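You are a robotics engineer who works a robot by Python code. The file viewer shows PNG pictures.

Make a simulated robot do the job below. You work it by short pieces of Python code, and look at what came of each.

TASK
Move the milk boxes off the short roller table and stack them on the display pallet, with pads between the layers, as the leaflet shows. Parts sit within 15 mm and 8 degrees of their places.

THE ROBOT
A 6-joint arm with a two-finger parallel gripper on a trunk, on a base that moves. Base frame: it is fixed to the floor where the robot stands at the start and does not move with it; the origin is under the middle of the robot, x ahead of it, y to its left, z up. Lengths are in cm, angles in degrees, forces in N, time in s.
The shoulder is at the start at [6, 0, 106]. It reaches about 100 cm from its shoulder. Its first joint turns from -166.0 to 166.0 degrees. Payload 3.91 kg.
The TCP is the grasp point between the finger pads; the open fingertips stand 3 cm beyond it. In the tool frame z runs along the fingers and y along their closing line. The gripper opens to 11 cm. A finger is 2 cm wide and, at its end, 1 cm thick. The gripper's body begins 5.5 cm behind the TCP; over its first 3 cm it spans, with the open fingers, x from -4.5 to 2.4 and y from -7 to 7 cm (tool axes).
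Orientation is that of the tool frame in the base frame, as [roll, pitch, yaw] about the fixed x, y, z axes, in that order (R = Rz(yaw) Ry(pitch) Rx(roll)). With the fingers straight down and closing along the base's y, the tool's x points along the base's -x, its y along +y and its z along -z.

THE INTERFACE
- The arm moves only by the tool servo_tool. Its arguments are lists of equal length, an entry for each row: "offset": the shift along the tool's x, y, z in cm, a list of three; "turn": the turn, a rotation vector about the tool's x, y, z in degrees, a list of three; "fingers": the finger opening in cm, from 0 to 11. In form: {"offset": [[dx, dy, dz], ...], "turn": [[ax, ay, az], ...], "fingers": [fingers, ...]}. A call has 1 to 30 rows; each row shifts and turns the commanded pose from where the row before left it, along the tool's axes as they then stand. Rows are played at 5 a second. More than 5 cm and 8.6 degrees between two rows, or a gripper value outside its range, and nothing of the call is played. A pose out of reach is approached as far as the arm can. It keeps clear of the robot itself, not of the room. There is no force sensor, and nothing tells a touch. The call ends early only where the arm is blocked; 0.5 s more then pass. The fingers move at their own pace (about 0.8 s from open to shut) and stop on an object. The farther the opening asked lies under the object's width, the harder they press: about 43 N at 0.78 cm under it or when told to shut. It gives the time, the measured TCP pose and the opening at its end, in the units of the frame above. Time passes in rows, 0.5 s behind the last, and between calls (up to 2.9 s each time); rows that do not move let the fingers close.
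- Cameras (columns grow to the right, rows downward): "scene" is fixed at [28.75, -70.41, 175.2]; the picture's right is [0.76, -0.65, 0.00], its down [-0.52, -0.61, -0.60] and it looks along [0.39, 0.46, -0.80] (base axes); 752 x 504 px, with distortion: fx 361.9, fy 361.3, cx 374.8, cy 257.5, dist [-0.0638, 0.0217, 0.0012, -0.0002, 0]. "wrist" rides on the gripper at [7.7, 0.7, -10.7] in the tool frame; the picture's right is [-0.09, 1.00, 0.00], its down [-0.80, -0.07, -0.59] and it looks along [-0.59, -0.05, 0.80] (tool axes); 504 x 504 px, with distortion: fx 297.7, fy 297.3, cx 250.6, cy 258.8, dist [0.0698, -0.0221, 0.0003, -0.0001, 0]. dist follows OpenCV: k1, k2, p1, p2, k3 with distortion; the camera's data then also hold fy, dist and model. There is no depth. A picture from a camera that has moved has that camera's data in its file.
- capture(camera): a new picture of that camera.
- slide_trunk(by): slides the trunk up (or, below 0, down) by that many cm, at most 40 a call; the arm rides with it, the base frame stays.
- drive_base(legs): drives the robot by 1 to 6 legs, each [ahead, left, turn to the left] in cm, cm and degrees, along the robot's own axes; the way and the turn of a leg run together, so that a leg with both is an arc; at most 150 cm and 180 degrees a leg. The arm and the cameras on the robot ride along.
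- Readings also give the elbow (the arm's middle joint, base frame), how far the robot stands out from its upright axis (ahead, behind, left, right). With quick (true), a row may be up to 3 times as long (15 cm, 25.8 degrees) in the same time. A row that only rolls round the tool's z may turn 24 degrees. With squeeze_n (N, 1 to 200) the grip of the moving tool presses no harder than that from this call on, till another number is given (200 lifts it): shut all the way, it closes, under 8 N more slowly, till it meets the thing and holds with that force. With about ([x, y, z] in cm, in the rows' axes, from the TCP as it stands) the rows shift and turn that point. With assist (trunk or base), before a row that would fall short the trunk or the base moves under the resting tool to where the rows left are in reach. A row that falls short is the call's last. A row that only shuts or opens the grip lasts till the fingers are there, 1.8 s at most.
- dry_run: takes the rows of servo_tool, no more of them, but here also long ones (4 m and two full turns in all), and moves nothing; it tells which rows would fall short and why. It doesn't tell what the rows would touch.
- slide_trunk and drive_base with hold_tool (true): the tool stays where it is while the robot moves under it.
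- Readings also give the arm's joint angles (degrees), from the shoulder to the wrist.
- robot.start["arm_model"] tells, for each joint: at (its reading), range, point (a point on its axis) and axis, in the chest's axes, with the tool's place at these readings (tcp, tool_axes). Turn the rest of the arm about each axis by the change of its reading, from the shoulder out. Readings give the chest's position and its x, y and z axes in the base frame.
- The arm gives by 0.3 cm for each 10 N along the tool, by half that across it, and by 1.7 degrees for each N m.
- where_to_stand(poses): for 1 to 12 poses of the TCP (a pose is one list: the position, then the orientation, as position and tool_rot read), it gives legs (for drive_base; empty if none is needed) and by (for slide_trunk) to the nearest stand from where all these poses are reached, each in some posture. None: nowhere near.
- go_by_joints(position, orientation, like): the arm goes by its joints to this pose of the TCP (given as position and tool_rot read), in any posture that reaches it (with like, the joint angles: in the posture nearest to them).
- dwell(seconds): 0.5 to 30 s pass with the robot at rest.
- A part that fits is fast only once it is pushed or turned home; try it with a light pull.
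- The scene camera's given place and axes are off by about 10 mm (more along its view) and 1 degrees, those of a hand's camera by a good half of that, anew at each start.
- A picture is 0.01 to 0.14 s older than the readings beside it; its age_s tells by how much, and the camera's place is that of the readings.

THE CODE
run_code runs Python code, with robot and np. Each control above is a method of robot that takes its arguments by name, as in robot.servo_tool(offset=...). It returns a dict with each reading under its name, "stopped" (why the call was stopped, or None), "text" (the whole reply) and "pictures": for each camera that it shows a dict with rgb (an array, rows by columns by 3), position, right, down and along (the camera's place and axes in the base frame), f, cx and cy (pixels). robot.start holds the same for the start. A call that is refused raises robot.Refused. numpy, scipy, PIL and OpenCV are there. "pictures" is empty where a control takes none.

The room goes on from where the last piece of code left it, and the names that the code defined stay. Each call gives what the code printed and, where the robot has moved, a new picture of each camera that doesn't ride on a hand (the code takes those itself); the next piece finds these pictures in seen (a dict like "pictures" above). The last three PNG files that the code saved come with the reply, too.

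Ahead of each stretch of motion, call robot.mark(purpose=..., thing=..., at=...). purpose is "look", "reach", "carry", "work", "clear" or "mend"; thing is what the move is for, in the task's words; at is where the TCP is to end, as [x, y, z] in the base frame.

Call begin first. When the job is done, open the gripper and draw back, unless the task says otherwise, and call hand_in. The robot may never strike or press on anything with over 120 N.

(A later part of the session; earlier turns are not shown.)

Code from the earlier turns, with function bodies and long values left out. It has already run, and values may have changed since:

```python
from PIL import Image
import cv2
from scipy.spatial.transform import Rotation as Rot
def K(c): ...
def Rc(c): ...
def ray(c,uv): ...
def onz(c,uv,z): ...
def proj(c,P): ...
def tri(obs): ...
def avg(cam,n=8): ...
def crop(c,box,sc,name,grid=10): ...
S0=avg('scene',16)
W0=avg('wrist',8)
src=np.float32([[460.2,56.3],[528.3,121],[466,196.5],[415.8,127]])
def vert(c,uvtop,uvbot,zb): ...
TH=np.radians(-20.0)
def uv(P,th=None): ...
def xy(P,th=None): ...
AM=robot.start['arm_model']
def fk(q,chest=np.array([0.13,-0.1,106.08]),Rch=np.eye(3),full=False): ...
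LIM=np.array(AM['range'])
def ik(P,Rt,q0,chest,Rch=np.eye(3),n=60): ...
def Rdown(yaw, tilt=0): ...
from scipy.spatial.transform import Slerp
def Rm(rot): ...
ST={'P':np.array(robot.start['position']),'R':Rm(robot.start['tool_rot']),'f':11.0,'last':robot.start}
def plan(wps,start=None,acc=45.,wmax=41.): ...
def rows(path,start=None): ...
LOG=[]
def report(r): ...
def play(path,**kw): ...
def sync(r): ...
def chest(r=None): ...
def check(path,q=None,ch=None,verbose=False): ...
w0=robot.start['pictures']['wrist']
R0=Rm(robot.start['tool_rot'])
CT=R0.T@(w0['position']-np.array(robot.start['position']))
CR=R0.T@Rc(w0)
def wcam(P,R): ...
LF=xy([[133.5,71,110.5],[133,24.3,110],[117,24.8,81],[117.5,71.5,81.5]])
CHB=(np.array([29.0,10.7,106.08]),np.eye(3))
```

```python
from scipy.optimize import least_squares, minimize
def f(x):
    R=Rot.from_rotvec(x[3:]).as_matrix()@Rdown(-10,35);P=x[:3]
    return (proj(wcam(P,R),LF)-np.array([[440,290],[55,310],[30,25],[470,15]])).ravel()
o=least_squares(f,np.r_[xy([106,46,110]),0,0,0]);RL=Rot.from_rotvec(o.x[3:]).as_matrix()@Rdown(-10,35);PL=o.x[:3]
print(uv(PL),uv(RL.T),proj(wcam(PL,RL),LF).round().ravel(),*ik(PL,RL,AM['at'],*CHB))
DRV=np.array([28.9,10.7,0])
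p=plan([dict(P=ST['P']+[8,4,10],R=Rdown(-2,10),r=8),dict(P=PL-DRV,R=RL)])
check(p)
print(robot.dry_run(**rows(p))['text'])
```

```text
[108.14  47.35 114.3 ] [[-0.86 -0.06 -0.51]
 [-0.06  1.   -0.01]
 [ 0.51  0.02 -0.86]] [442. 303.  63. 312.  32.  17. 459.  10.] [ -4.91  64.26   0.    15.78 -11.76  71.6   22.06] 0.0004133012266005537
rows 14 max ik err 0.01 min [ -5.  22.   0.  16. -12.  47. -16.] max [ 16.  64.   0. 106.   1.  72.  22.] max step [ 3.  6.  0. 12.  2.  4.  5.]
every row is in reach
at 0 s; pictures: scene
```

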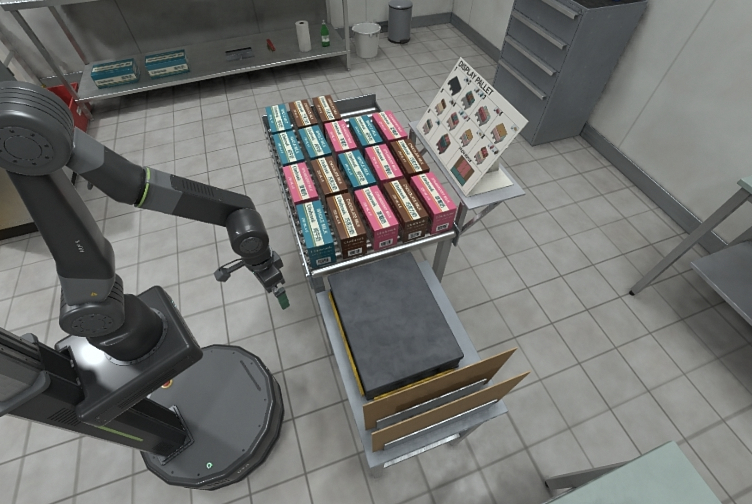

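```python
PL=xy([106.8,46.8,113.0])
robot.mark(purpose='look',thing='leaflet',at=PL.round(1).tolist())
p=plan([dict(P=ST['P']+[8,4,10],R=Rdown(-2,10),r=8),dict(P=PL-DRV,R=RL)])
r=play(p)
def snap(n=4):
    c=avg('wrist',n);c['P']=np.array(ST['last']['position']);c['R']=Rm(ST['last']['tool_rot']);c['Pc']=ST['P'].copy();c['Rc']=ST['R'].copy();return c
W1=snap();S1=avg('scene',6)
Image.fromarray(W1['rgb'][::-1,::-1]).resize((1008,1008),Image.BICUBIC).save('w1.png')
r=robot.drive_base(legs=[[28.9,10.7,0]]);print(r['text']);sync(r)
W2=snap(10)
Image.fromarray(W2['rgb'][::-1,::-1]).resize((1512,1512),Image.LANCZOS).save('w2.png')
```

```text
t 4.0 uv [ 83.24  27.   112.94] err [-0.07  0.14 -0.06] rot err [ 0.23 -0.01  0.2 ] w 11.0 q [-5.1, 60.1, 0.0, 25.7, -12.2, 65.7, 23.4] stopped None
time_s: 6.3
position: [116.49, 7.37, 112.89]
tool_rot: [-179.6, 30.7, 163.9]
width: 11.0
joint angles: [-5.1, 60.1, 0.0, 25.7, -12.2, 65.7, 23.4]
elbow: [69.31, 13.51, 131.97]
trunk travel left (down, up): [-47.5, 6.5]
robot x, y, heading: [28.39, 10.45, -0.3]
stands out: [91.6, 28.0, 28.0, 28.0]
chest position: [29.15, 10.48, 105.98]
chest axes: [[1.0, -0.0016, -0.0023], [0.0016, 1.0, -0.0002], [0.0023, 0.0002, 1.0]]
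at 6 s; pictures: scene, w1.png, w2.png
```

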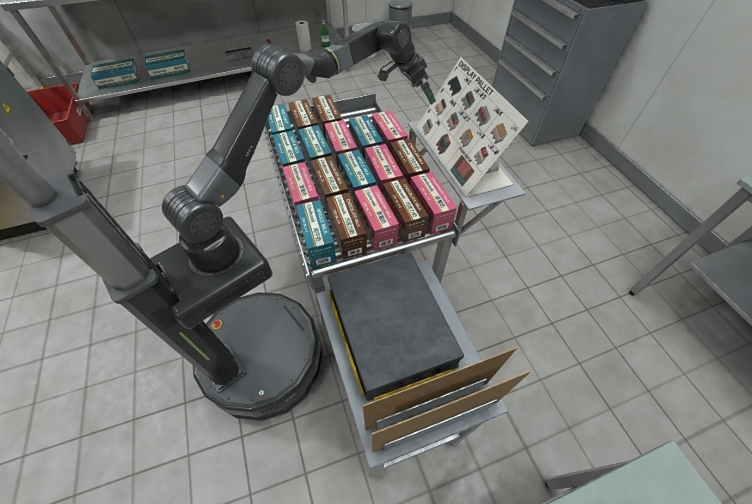

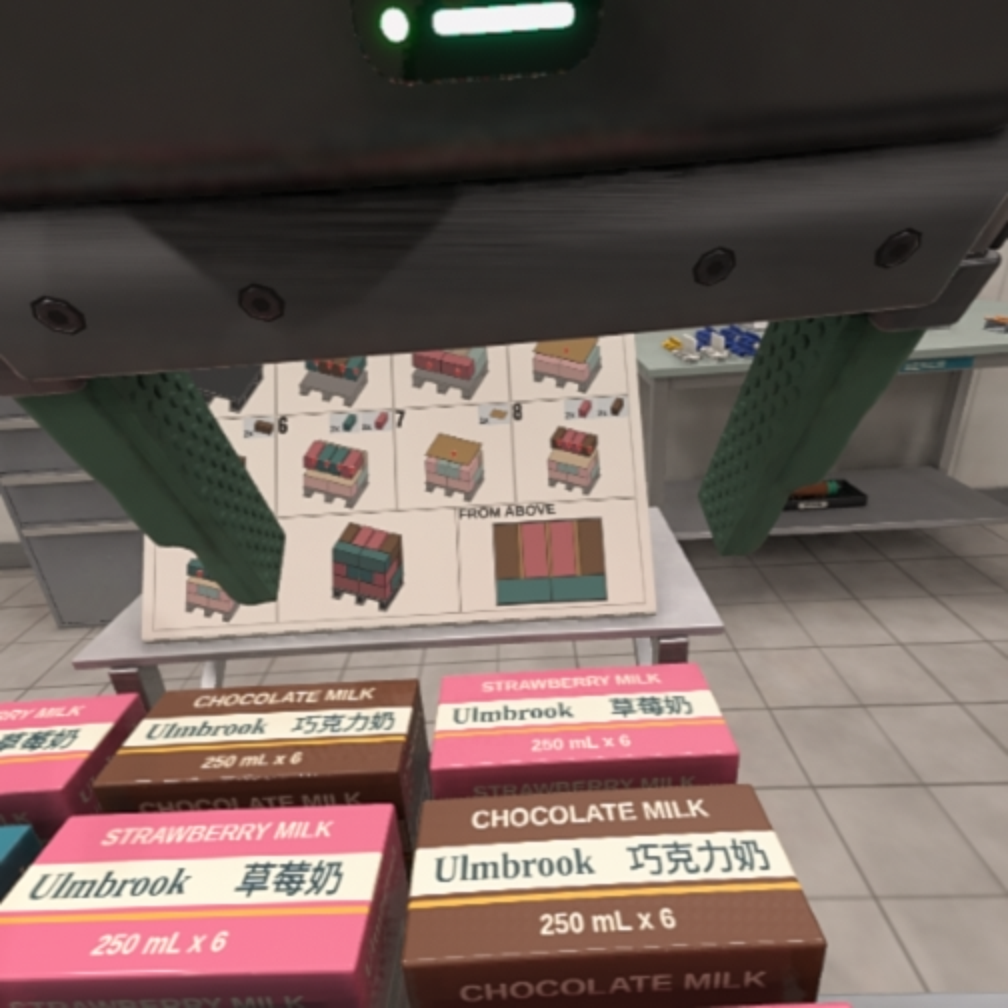

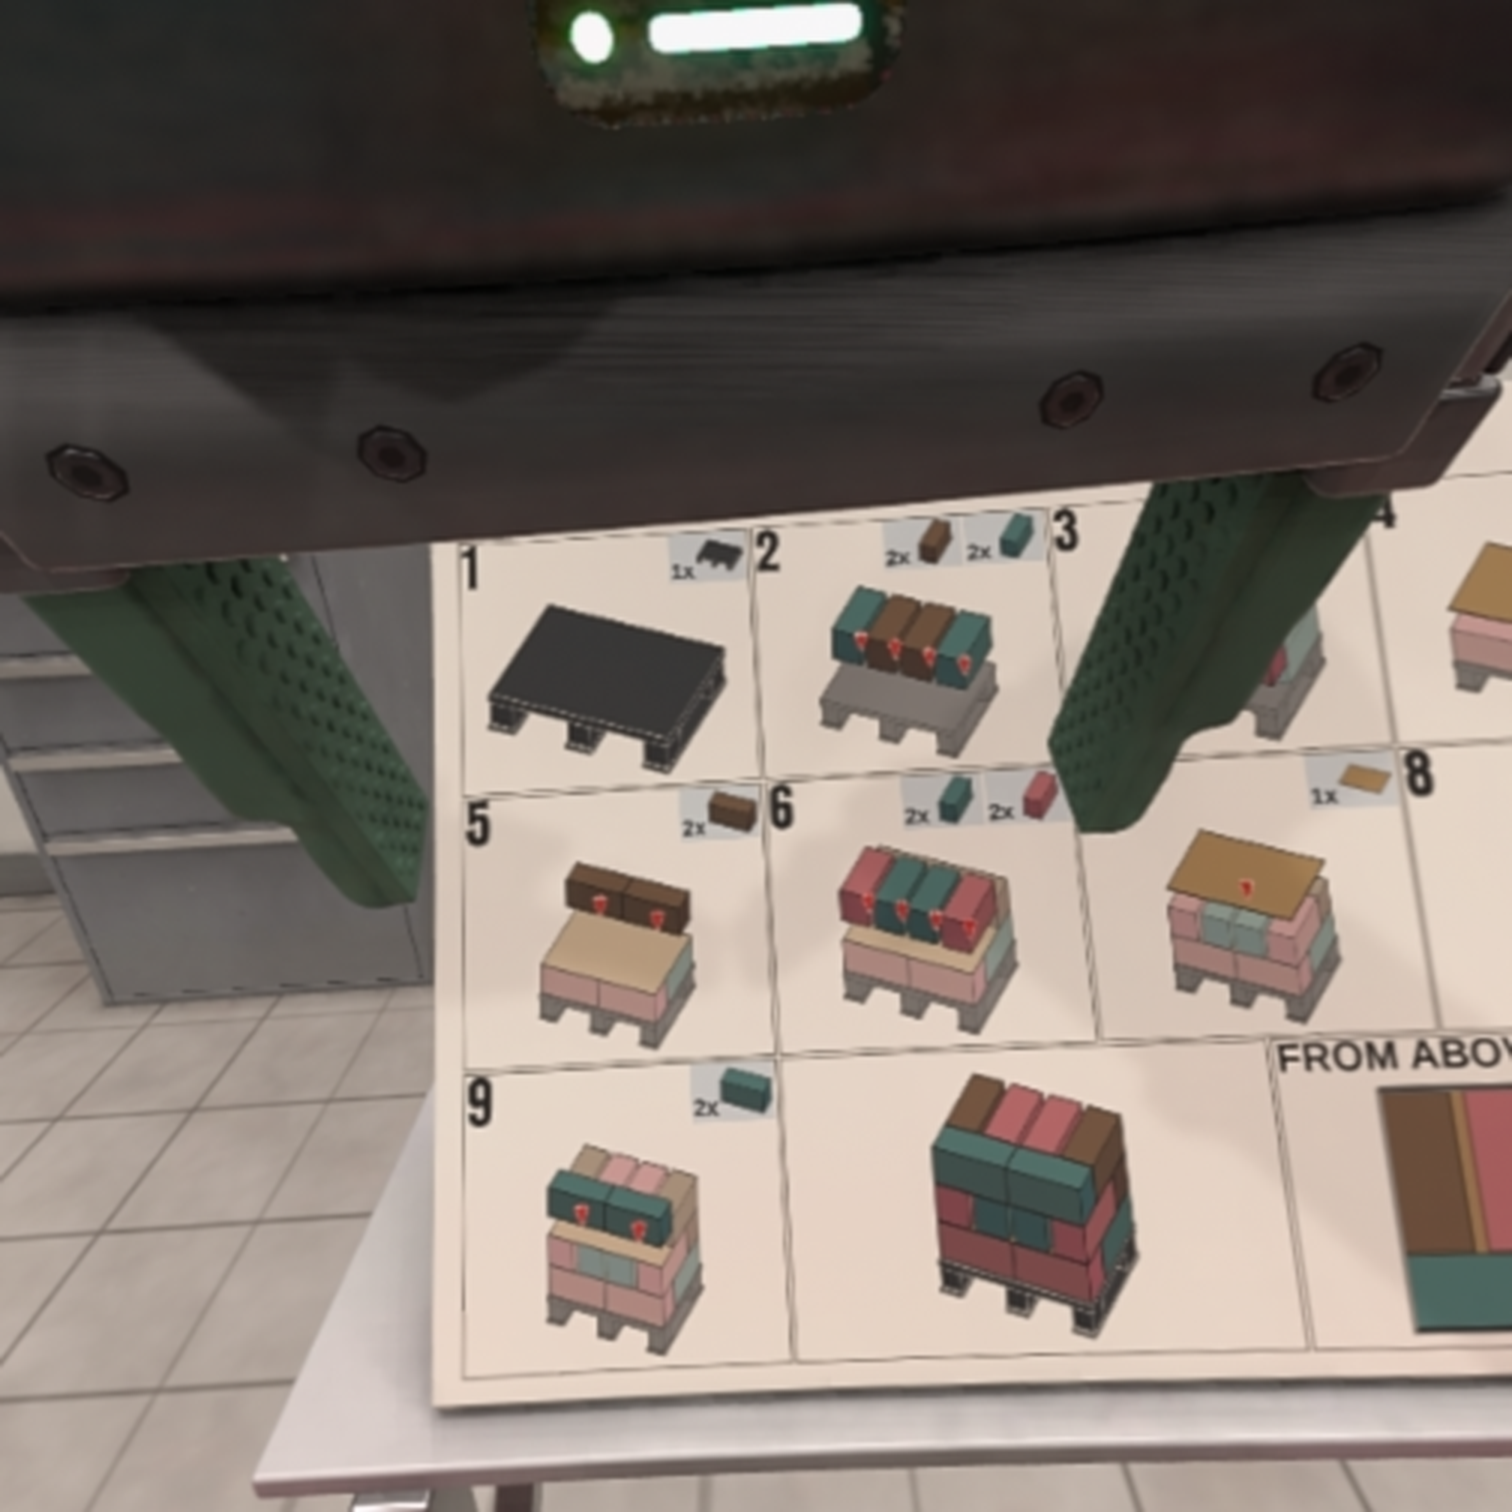

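```python
W1b=dict(W1)
crop(W1,(170,180,290,260),12,'a.png',10)
crop(W1,(130,0,504,200),4,'b.png',10)
crop(W1,(0,0,260,220),5,'c.png',10)
```

```text
at 6 s; pictures: a.png, b.png, c.png
```

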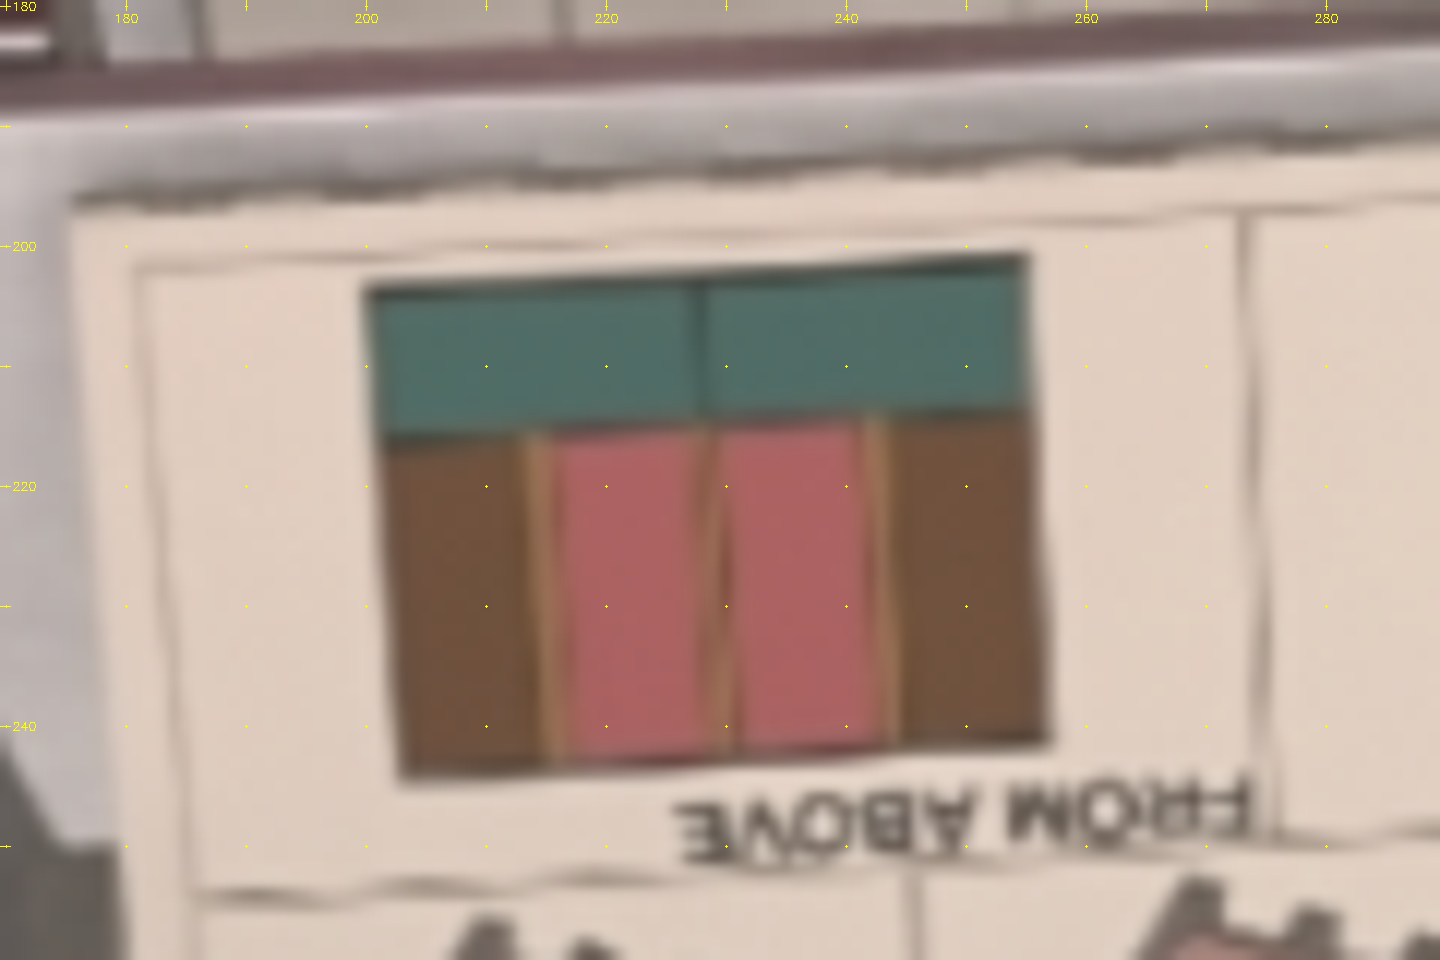

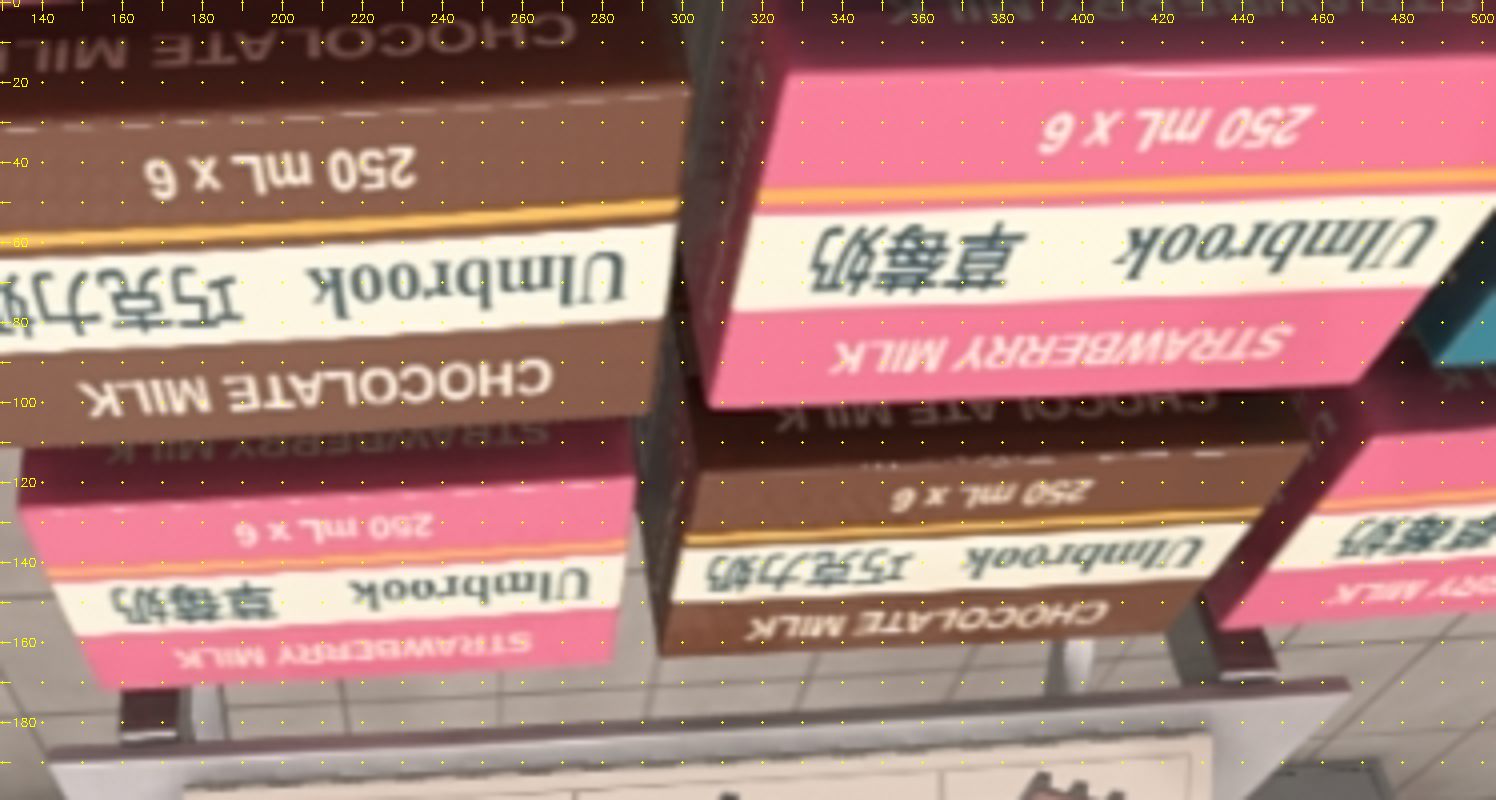

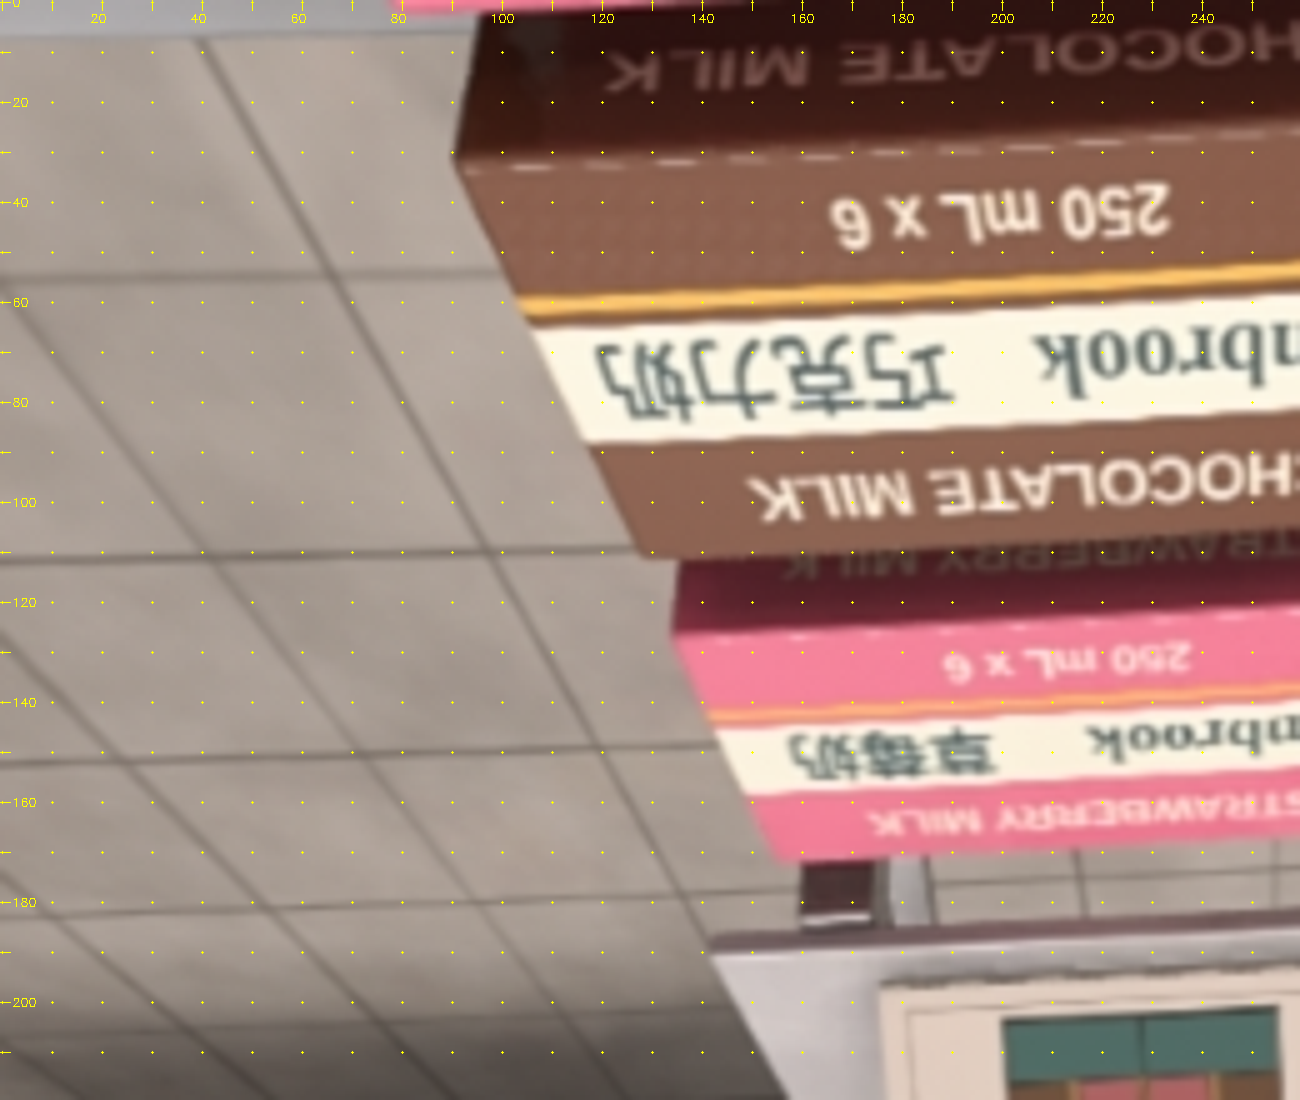

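```python
crop(W2,(0,0,440,340),3,'a.png',20)
crop(W1,(140,165,480,340),4,'b.png',10)
crop(S0,(400,45,540,220),8,'c.png',10)
```

```text
at 6 s; pictures: a.png, b.png, c.png
```

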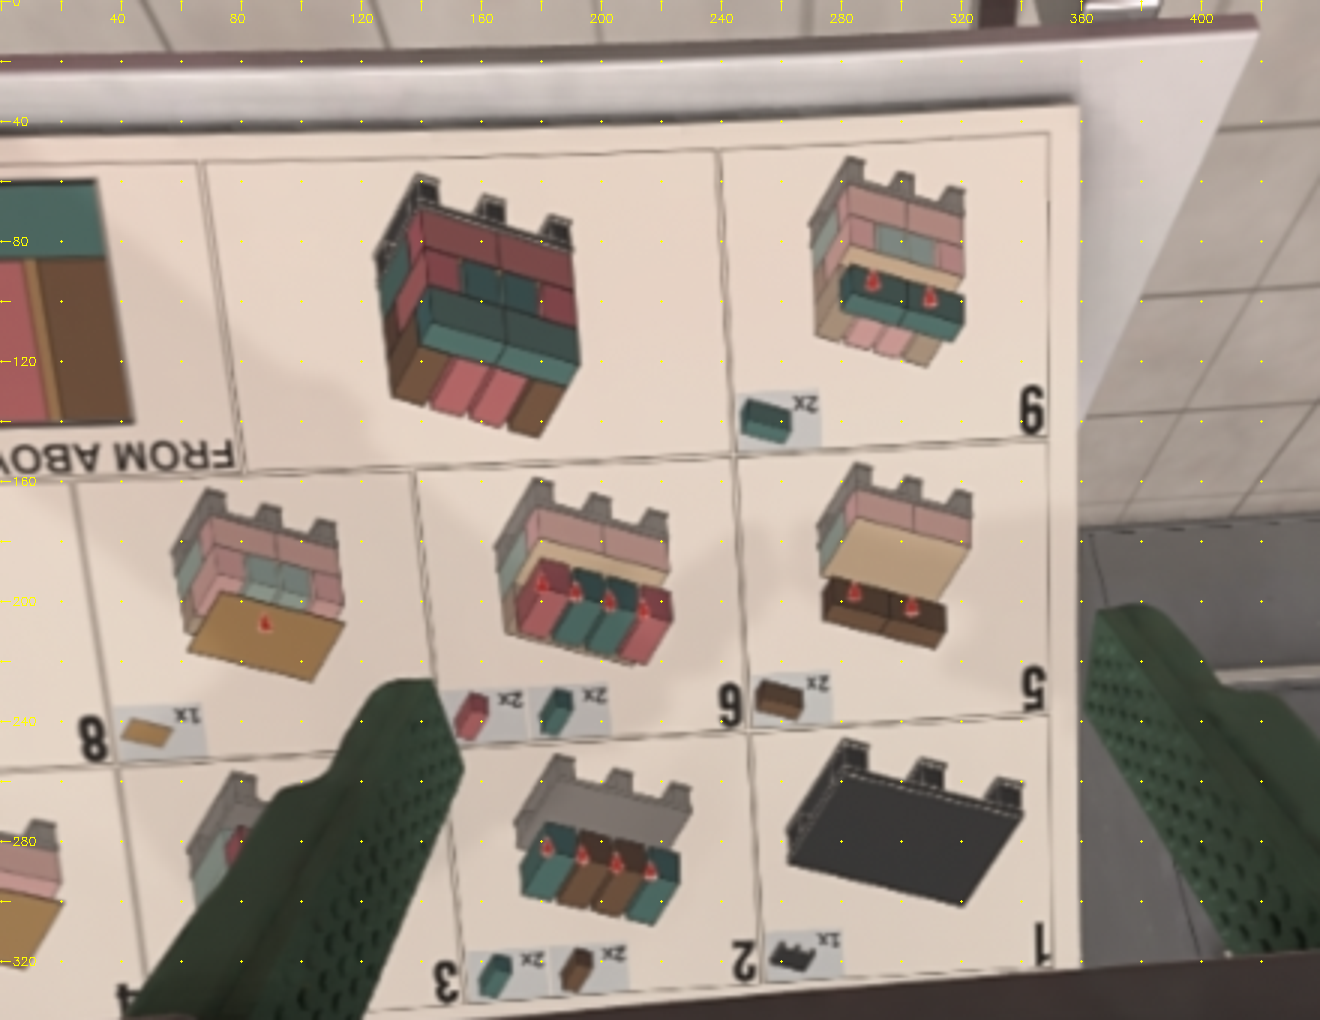

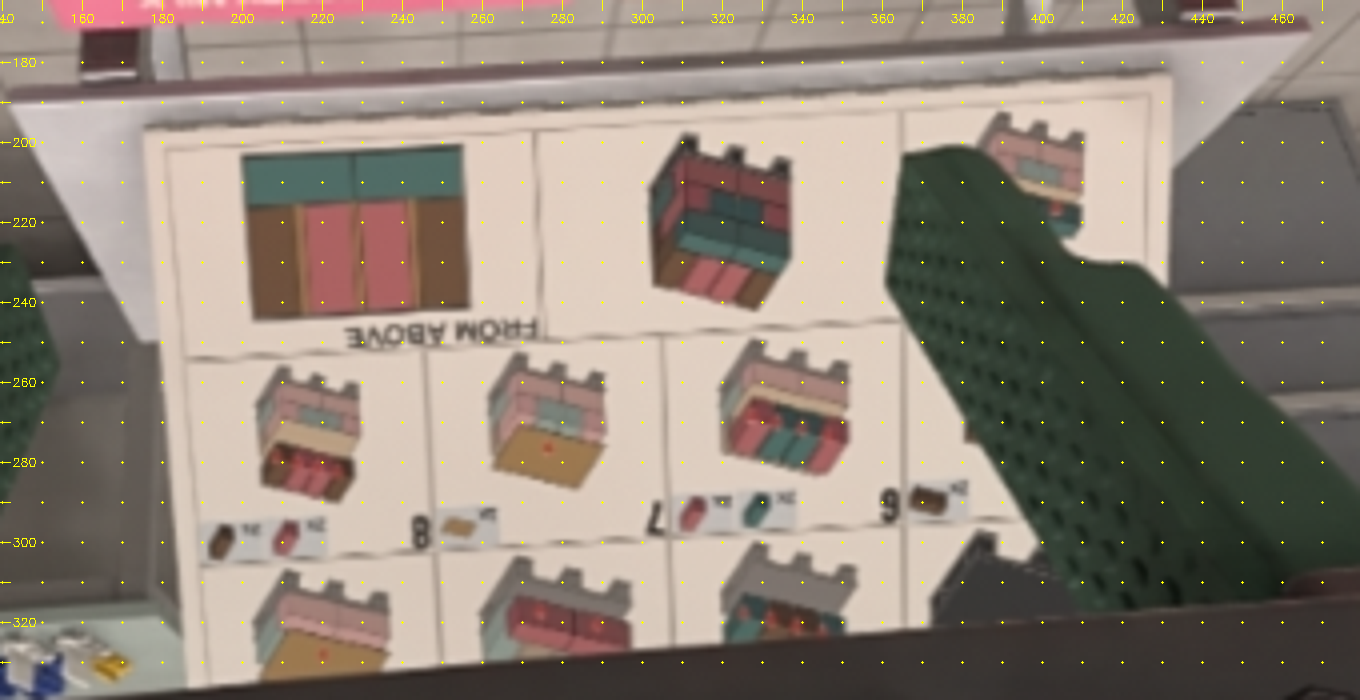

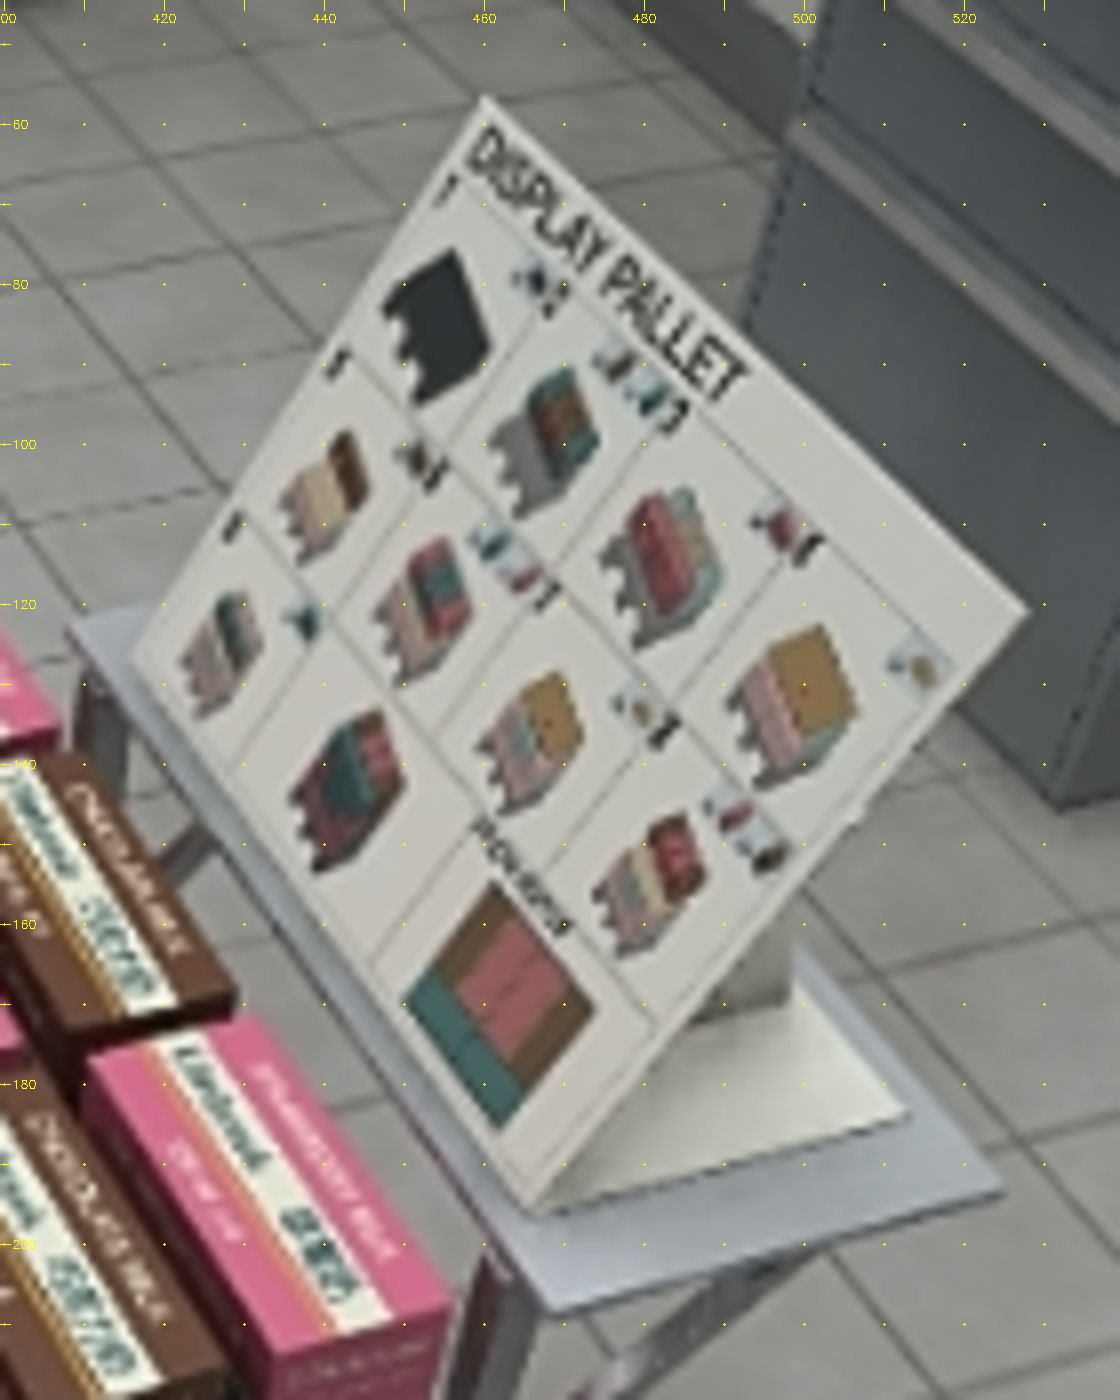

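```python
W0['P']=np.array(robot.start['position']);W0['R']=R0
for c in (W0,W1,W2):
    print(c['R'].T@(c['position']-c['P']),(c['R'].T@Rc(c)).T.ravel().round(3).tolist())
V={'S':S0,'W0':W0,'W1':W1,'W2':W2}
PTS={
'fa_fl':{'S':(450.1,169.1),'W1':(255.2,200.4),'W2':(31.8,58.9)},
'fa_bl':{'S':(461.2,154.6),'W1':(257.2,241.7),'W2':(44.5,140.9)},
'fa_br':{'S':(474,170.2),'W1':(202.7,245)},
'fa_fr':{'S':(462.2,186),'W1':(199.7,203.2)},
'l_bl':{'S':(415.9,126.8),'W1':(432.5,183.5),'W2':(359.2,34.8)},
'l_br':{'S':(465.4,195.5),'W1':(175.3,197)},
'st_l':{'S':(408,122.3),'W1':(467,172),'W2':(419.2,9.5)},
'st_r':{'S':(468.6,208.5),'W1':(142,190)},
'g1':{'W2':(244.5,151.5),'W1':(365.2,245),'S':(441.1,121.6)},
'g2':{'W2':(249.5,243.5),'W1':(365.5,295.8),'S':(456,100.1)},
'g3':{'W2':(38.2,254.5),'W1':(248,302.8),'S':(484,132.3)},
'r7':{'W2':(87.8,207.5),'W1':(276.5,276.5),'S':(468,134.8)},
'r4':{'W1':(220.2,328.2),'S':(500.1,130.8)},
'g4':{'W2':(238.8,49.5),'W1':(364.8,192.5),'S':(428.1,141.1)},
'g5':{'W2':(66.5,53.2),'W1':(273.2,197),'S':(446.1,164.9)},
'b15a':{'S':(410.5,176.5),'W1':(288.5,118.5)},'b15b':{'S':(431.5,171.7),'W1':(282,165)},'b15c':{'S':(456,207.5),'W1':(155.3,172.2)},'b15d':{'S':(433.5,213.7),'W1':(133.5,126.3)},
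'b14a':{'S':(382.5,183.3),'W1':(302.3,21.5)},'b14b':{'S':(403.8,177.7),'W1':(291.3,103)},'b14c':{'S':(427.5,215.3),'W1':(128.3,111.7)},'b14d':{'S':(404,222),'W1':(90,32.3)},
'b24b':{'S':(385,143.3),'W1':(469,95.2)},'b24c':{'S':(402.5,175),'W1':(306,101.7)},'b24d':{'S':(379.8,180.2),'W1':(326,17.3)},
'b25a':{'S':(389.5,141.7),'W1':(457.5,109.5)},'b25b':{'S':(408.5,138),'W1':(421,158.5)},'b25c':{'S':(429,168.3),'W1':(294.5,164)},'b25d':{'S':(407.5,173.5),'W1':(303,116.7)},
'pal_fl':{'S':(327.5,276.3),'W0':(302.5,272)},'tab_fl':{'S':(316,293),'W0':(309,211)},'rail':{'S':(306,275.5),'W0':(333,248)},
'y1':{'S':(363,395.5),'W0':(33,181)},'y2':{'S':(329,292),'W0':(288,236)},
'bar1':{'S':(317,264),'W0':(341.5,275)},'bar2':{'S':(315.5,258.5),'W0':(347,287)},'bar3':{'S':(329.5,255.3),'W0':(331,313)},'bar4':{'S':(330.5,260.5),'W0':(325.5,299)}}
def corr(c,d):
    c=dict(c);M=Rc(c);c['position']=c['position']+M@d[:3];M=M@Rot.from_rotvec(np.radians(d[3:6])).as_matrix();c['right'],c['down'],c['along']=M.T;return c
CTn=np.array([7.7,0.7,-10.7])
def toolcam():
    c=dict(w0);c['position']=CTn;c['right'],c['down'],c['along']=CR.T;return c
FT=np.array([(145,225.5),(154.3,255.5),(365.3,203),(361,236)])
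names=list(PTS)
def res(x):
    ds,dw,a=x[:6],x[6:12],x[12];X=x[13:].reshape(-1,3)
    C={k:corr(c,ds if k=='S' else dw) for k,c in V.items()};r=[]
    for k in C:
        ii=[i for i,n in enumerate(names) if k in PTS[n]]
        r.append(((proj(C[k],X[ii])-np.array([PTS[names[i]][k] for i in ii]))/(0.4 if k=='S' else 0.7)).ravel())
    r.append(((proj(corr(toolcam(),dw),[[a,-5.5,3],[-a,-5.5,3],[a,5.5,3],[-a,5.5,3]])-FT)/2).ravel())
    r.append(ds/[.7,.7,1.2,.7,.7,.7]);r.append(dw/[.4,.4,.6,.4,.4,.4]);r.append([(a-1)/.2])
    zb=X[[i for i,n in enumerate(names) if n[0]=='b' and n[1].isdigit()],2];r.append((zb-zb.mean())/.1)
    return np.concatenate(r)
x0=np.r_[np.zeros(12),1,np.ravel([tri([(V[k],u) for k,u in PTS[n].items()])[0] for n in names])]
o=least_squares(res,x0,loss='soft_l1');x=o.x;DS,DW=x[:6],x[6:12]
print(DS,DW,x[12],np.sqrt(np.mean(o.fun**2)))
print('sd',np.sqrt(np.diag(np.linalg.inv(o.jac.T@o.jac)))[:13])
for n,X in zip(names,x[13:].reshape(-1,3)): print(n,uv(X),[ (proj(corr(V[k],DS if k=='S' else DW),X)[0]-u).round(1).tolist() for k,u in PTS[n].items()])
print(proj(corr(toolcam(),DW),[[x[12],-5.5,3],[-x[12],-5.5,3],[x[12],5.5,3],[-x[12],5.5,3]])-FT)
```

```text
[  7.58   0.87 -10.42] [-0.088, 0.996, 0.0, -0.802, -0.071, -0.593, -0.591, -0.053, 0.805]
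[  7.76   0.72 -10.5 ] [-0.089, 0.996, 0.004, -0.801, -0.069, -0.594, -0.592, -0.055, 0.804]
[  7.86   0.76 -10.65] [-0.089, 0.996, 0.002, -0.801, -0.07, -0.594, -0.592, -0.055, 0.804]
[ 1.72 -0.94  0.42 -1.12 -0.03  0.11] [-0.44 -0.47  0.15 -0.05  0.67  1.14] 0.9419907625932634 0.5620290754625176
sd [0.62 0.5  0.26 0.21 0.28 0.12 0.07 0.08 0.15 0.21 0.15 0.18 0.06]
fa_fl [112.81  28.61  89.63] [[-0.1, 0.3], [0.2, 0.4], [-0.0, 0.0]]
fa_bl [116.23  28.55  95.49] [[0.5, -0.4], [0.0, 0.1], [-0.0, -0.4]]
fa_br [115.84  19.48  95.75] [[-0.0, 0.2], [0.1, 0.2]]
fa_fr [112.7   19.47  89.65] [[-0.1, 0.2], [0.1, 0.2]]
l_bl [112.72  57.81  88.44] [[-0.1, -0.0], [0.2, -0.2], [-0.1, 0.1]]
l_br [112.01  15.66  88.76] [[-0.2, 0.5], [0.2, 0.6]]
st_l [111.54  62.84  87.57] [[-0.0, 0.2], [0.4, 0.1], [-0.1, 0.1]]
st_r [110.71  10.72  87.98] [[-0.0, 0.1], [0.1, 0.1]]
g1 [117.28  46.78  96.76] [[-0.0, -0.0], [-0.0, -0.1], [0.0, -0.1]]
g2 [121.97  46.78 104.37] [[0.3, 0.2], [-0.4, 0.2], [-0.2, 0.4]]
g3 [121.41  26.42 104.53] [[0.0, 0.2], [0.1, -0.1], [-0.1, 0.2]]
r7 [119.29  31.54 100.82] [[-0.1, -0.4], [0.1, 0.1], [0.3, -0.3]]
r4 [123.22  21.34 108.18] [[-0.2, -0.3], [0.0, -0.2]]
g4 [112.9   46.78  89.15] [[-0.2, 0.1], [0.3, -0.5], [0.1, -0.1]]
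g5 [112.68  31.58  89.22] [[0.0, 0.2], [0.0, 0.2], [-0.4, 0.4]]
b15a [99.41 32.88 86.78] [[-0.3, 0.1], [-0.0, 0.4]]
b15b [107.87  32.8   86.78] [[-0.1, -0.3], [-0.3, -0.0]]
b15c [107.87  13.57  86.82] [[0.3, -0.3], [-0.1, -0.7]]
b15d [99.39 13.54 86.83] [[0.1, 0.0], [0.1, -0.2]]
b14a [88.73 32.94 86.82] [[-0.0, 0.2], [0.1, 0.1]]
b14b [97.07 32.97 86.84] [[0.3, 0.1], [0.2, -0.2]]
b14c [97.3  13.71 86.8 ] [[0.2, -0.3], [-0.1, -0.2]]
b14d [88.92 13.62 86.81] [[0.4, -0.2], [-0.0, -0.2]]
b24b [97.81 54.17 86.78] [[-0.4, -0.1], [-0.1, 0.2]]
b24c [97.11 34.69 86.78] [[-0.2, -0.1], [-0.1, 0.1]]
b24d [88.52 35.05 86.78] [[-0.0, -0.3], [-0.1, -0.1]]
b25a [99.8  54.12 86.8 ] [[-0.1, 0.5], [0.2, 0.4]]
b25b [108.2   54.    86.84] [[0.5, -0.2], [0.0, -0.8]]
b25c [107.79  34.72  86.79] [[-0.0, -0.2], [-0.1, -0.0]]
b25d [99.17 34.68 86.82] [[0.1, 0.0], [0.1, -0.1]]
pal_fl [60.73 10.5  74.13] [[-0.0, -0.4], [-0.3, -0.3]]
tab_fl [55.66 11.5  64.18] [[-0.0, 0.1], [0.1, 0.1]]
rail [54.11 11.62 76.96] [[-0.0, -1.0], [-0.4, -0.3]]
y1 [ 59.45 -28.31  66.93] [[-0.0, 0.0], [0.0, 0.1]]
y2 [59.97  9.12 66.08] [[-0.0, 0.2], [0.2, 0.2]]
bar1 [58.61 15.14 76.02] [[-0.0, -0.2], [-0.2, -0.1]]
bar2 [58.51 15.17 78.69] [[0.1, 0.7], [0.4, 0.3]]
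bar3 [63.21 14.81 79.04] [[0.0, 0.1], [0.1, 0.0]]
bar4 [63.21 14.66 76.3 ] [[0.0, 0.0], [0.0, 0.0]]
[[-0.6  -0.48]
 [ 1.   -0.35]
 [ 0.01  0.49]
 [-0.57  0.11]]
at 6 s; pictures: none, as the robot has not moved
```

```python
def ortho(c,z,ur,vr,res=0.25):
    us=np.arange(ur[1],ur[0],-res);vs=np.arange(vr[1],vr[0],-res)
    U,Vv=np.meshgrid(us,vs,indexing='ij');Pw=xy(np.c_[U.ravel(),Vv.ravel(),np.full(U.size,z)])
    Pc=(Pw-c['position'])@Rc(c);xn=Pc[:,0]/Pc[:,2];yn=Pc[:,1]/Pc[:,2];r2=xn*xn+yn*yn;k=c['dist']
    d=1+k[0]*r2+k[1]*r2*r2
    px=c['f']*(xn*d+2*k[2]*xn*yn+k[3]*(r2+2*xn*xn))+c['cx'];py=c['fy']*(yn*d+k[2]*(r2+2*yn*yn)+2*k[3]*xn*yn)+c['cy']
    bad=(Pc[:,2]<=0)|(r2>2.2);px[bad]=-10
    return cv2.remap(c['rgb'],px.reshape(U.shape).astype(np.float32),py.reshape(U.shape).astype(np.float32),cv2.INTER_CUBIC)
a=ortho(corr(S0,DS),0,(-60,300),(-150,250),.5);b=ortho(corr(W0,DW),0,(-60,300),(-150,250),.5);c_=ortho(corr(W1,DW),0,(-60,300),(-150,250),.5)
Image.fromarray(np.hstack([a,np.maximum(b,c_)])).save('a.png')
S2=avg('scene',8)
def drawhand(Sx,P,R,w,ds,box,sc):
    c=corr(Sx,ds);im=np.array(Image.fromarray(c['rgb']).crop(box).resize(((box[2]-box[0])*sc,(box[3]-box[1])*sc),Image.BICUBIC))
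    for sy in (-1,1):
        for xx in (-.95,.95):
            for yy,zz in ((w/2,3),(w/2+.9,3)):
                p=(proj(c,P+R@[xx,sy*yy,zz])[0]-box[:2]+.5)*sc;cv2.circle(im,tuple(p.astype(int)),2,(255,0,0),-1)
    p=(proj(c,P+R@CTn)[0]-box[:2]+.5)*sc;cv2.circle(im,tuple(p.astype(int)),3,(255,255,0),-1)
    return im
def boxat(P,h=45): 
    p=proj(corr(S0,DS),P)[0].astype(int);return (p[0]-h-20,max(0,p[1]-h-10),p[0]+h-20,max(0,p[1]-h-10)+2*h)
Image.fromarray(np.hstack([drawhand(Sx,w['P'],w['R'],11,DS,boxat(w['P']),6) for Sx,w in ((S0,W0),(S1,W1),(S2,W2))])).save('b.png')
```

```text
at 6 s; pictures: a.png, b.png
```

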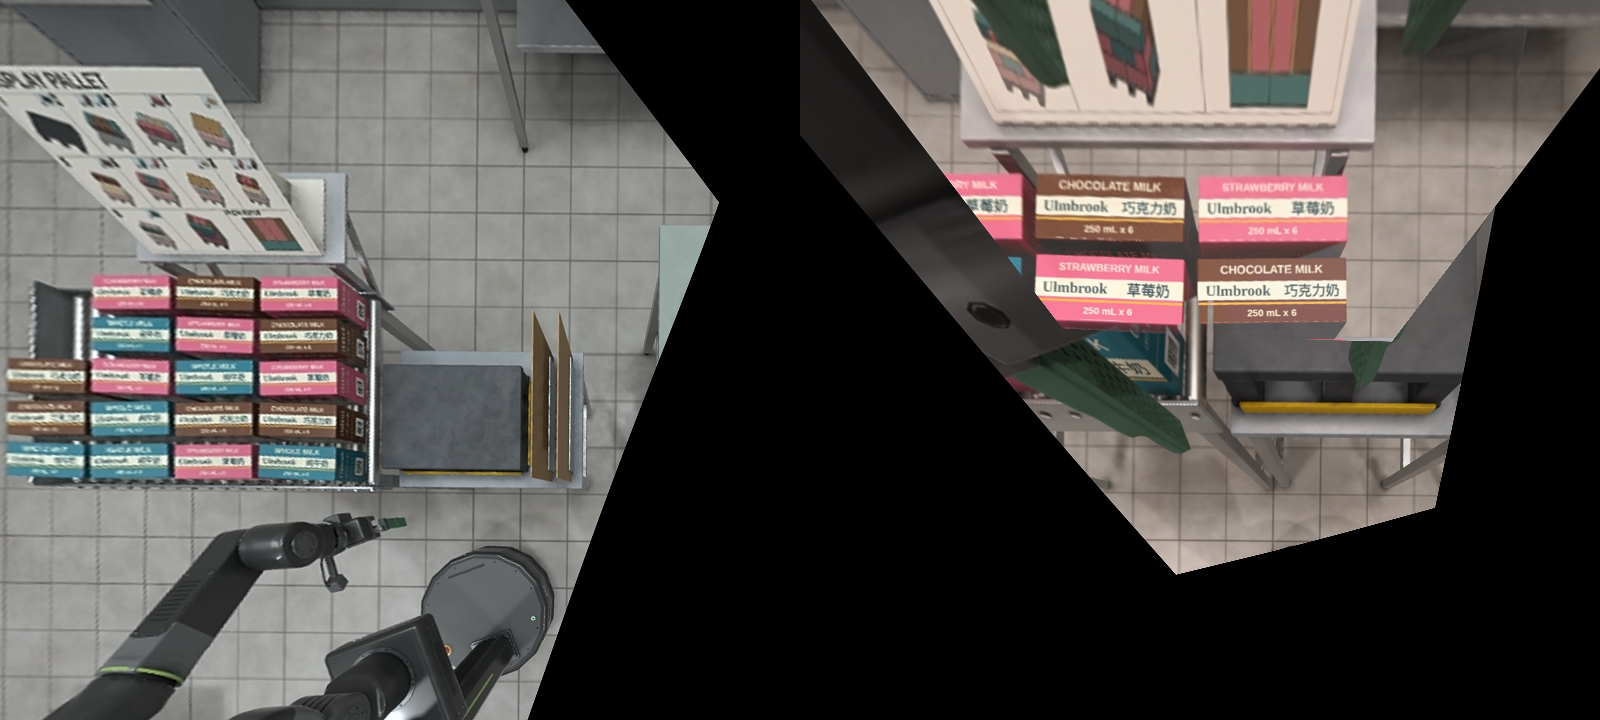

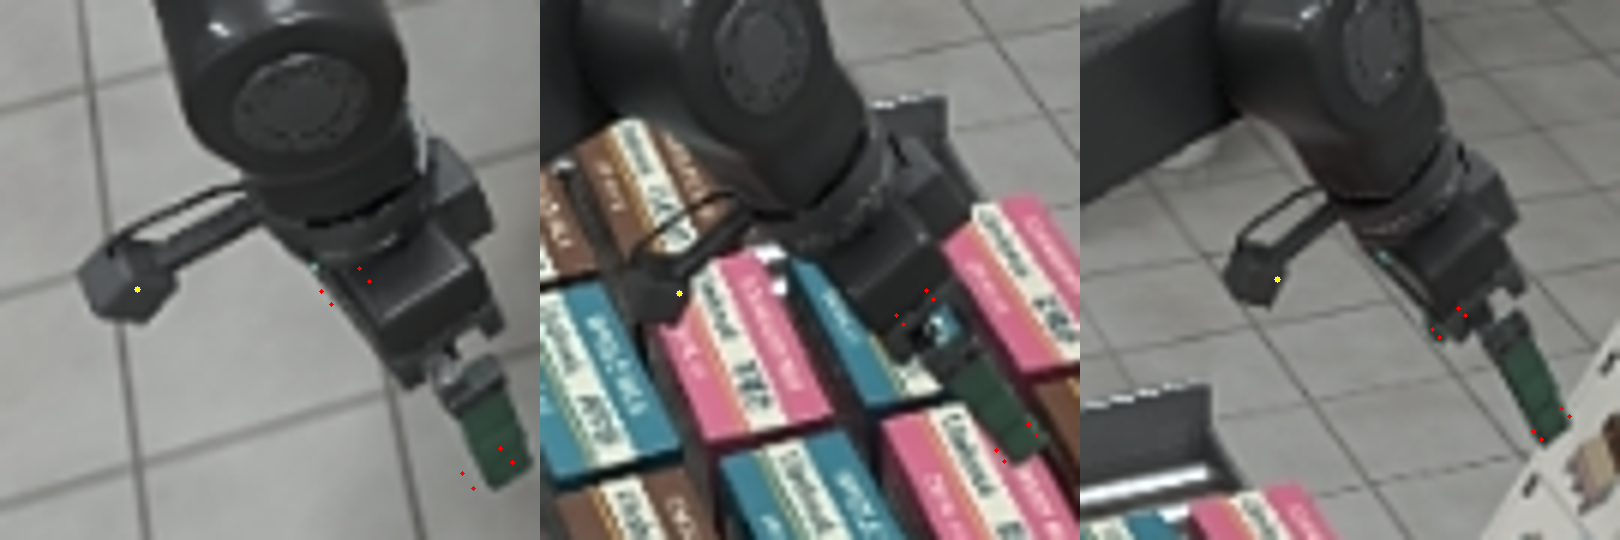

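```python
def profile(im):
    g=im.astype(float).mean(2);rid=cv2.GaussianBlur(g,(0,0),5)-cv2.GaussianBlur(g,(0,0),1);return np.clip(rid,-5,15)
outs=[]
for c,ur,vr in [(corr(S0,DS),(100,260),(-100,60)),(corr(S0,DS),(-40,60),(-50,200)),(corr(W0,DW),(10,110),(-60,100)),(corr(W1,DW),(100,260),(-100,60))]:
    im=ortho(c,0,ur,vr,.4)
    for u in range(-50,300,25):
        y=int((ur[1]-u)/.4);cv2.line(im,(0,y),(8,y),(255,0,0),1);cv2.putText(im,str(u),(10,y+4),0,.4,(255,0,0),1)
    for v in range(-100,300,25):
        xx=int((vr[1]-v)/.4);cv2.line(im,(xx,0),(xx,8),(255,0,0),1);cv2.putText(im,str(v),(xx-8,20),0,.4,(255,0,0),1)
    outs.append(im)
cv=np.zeros((650,1030,3),np.uint8);cv[:400,:400]=outs[0];cv[:400,420:820]=outs[3];cv[400:650,:625]=outs[1];cv[400:650,630:1030]=outs[2]
Image.fromarray(cv).resize((1545,975)).save('a.png')
```

```text
at 6 s; pictures: a.png
```

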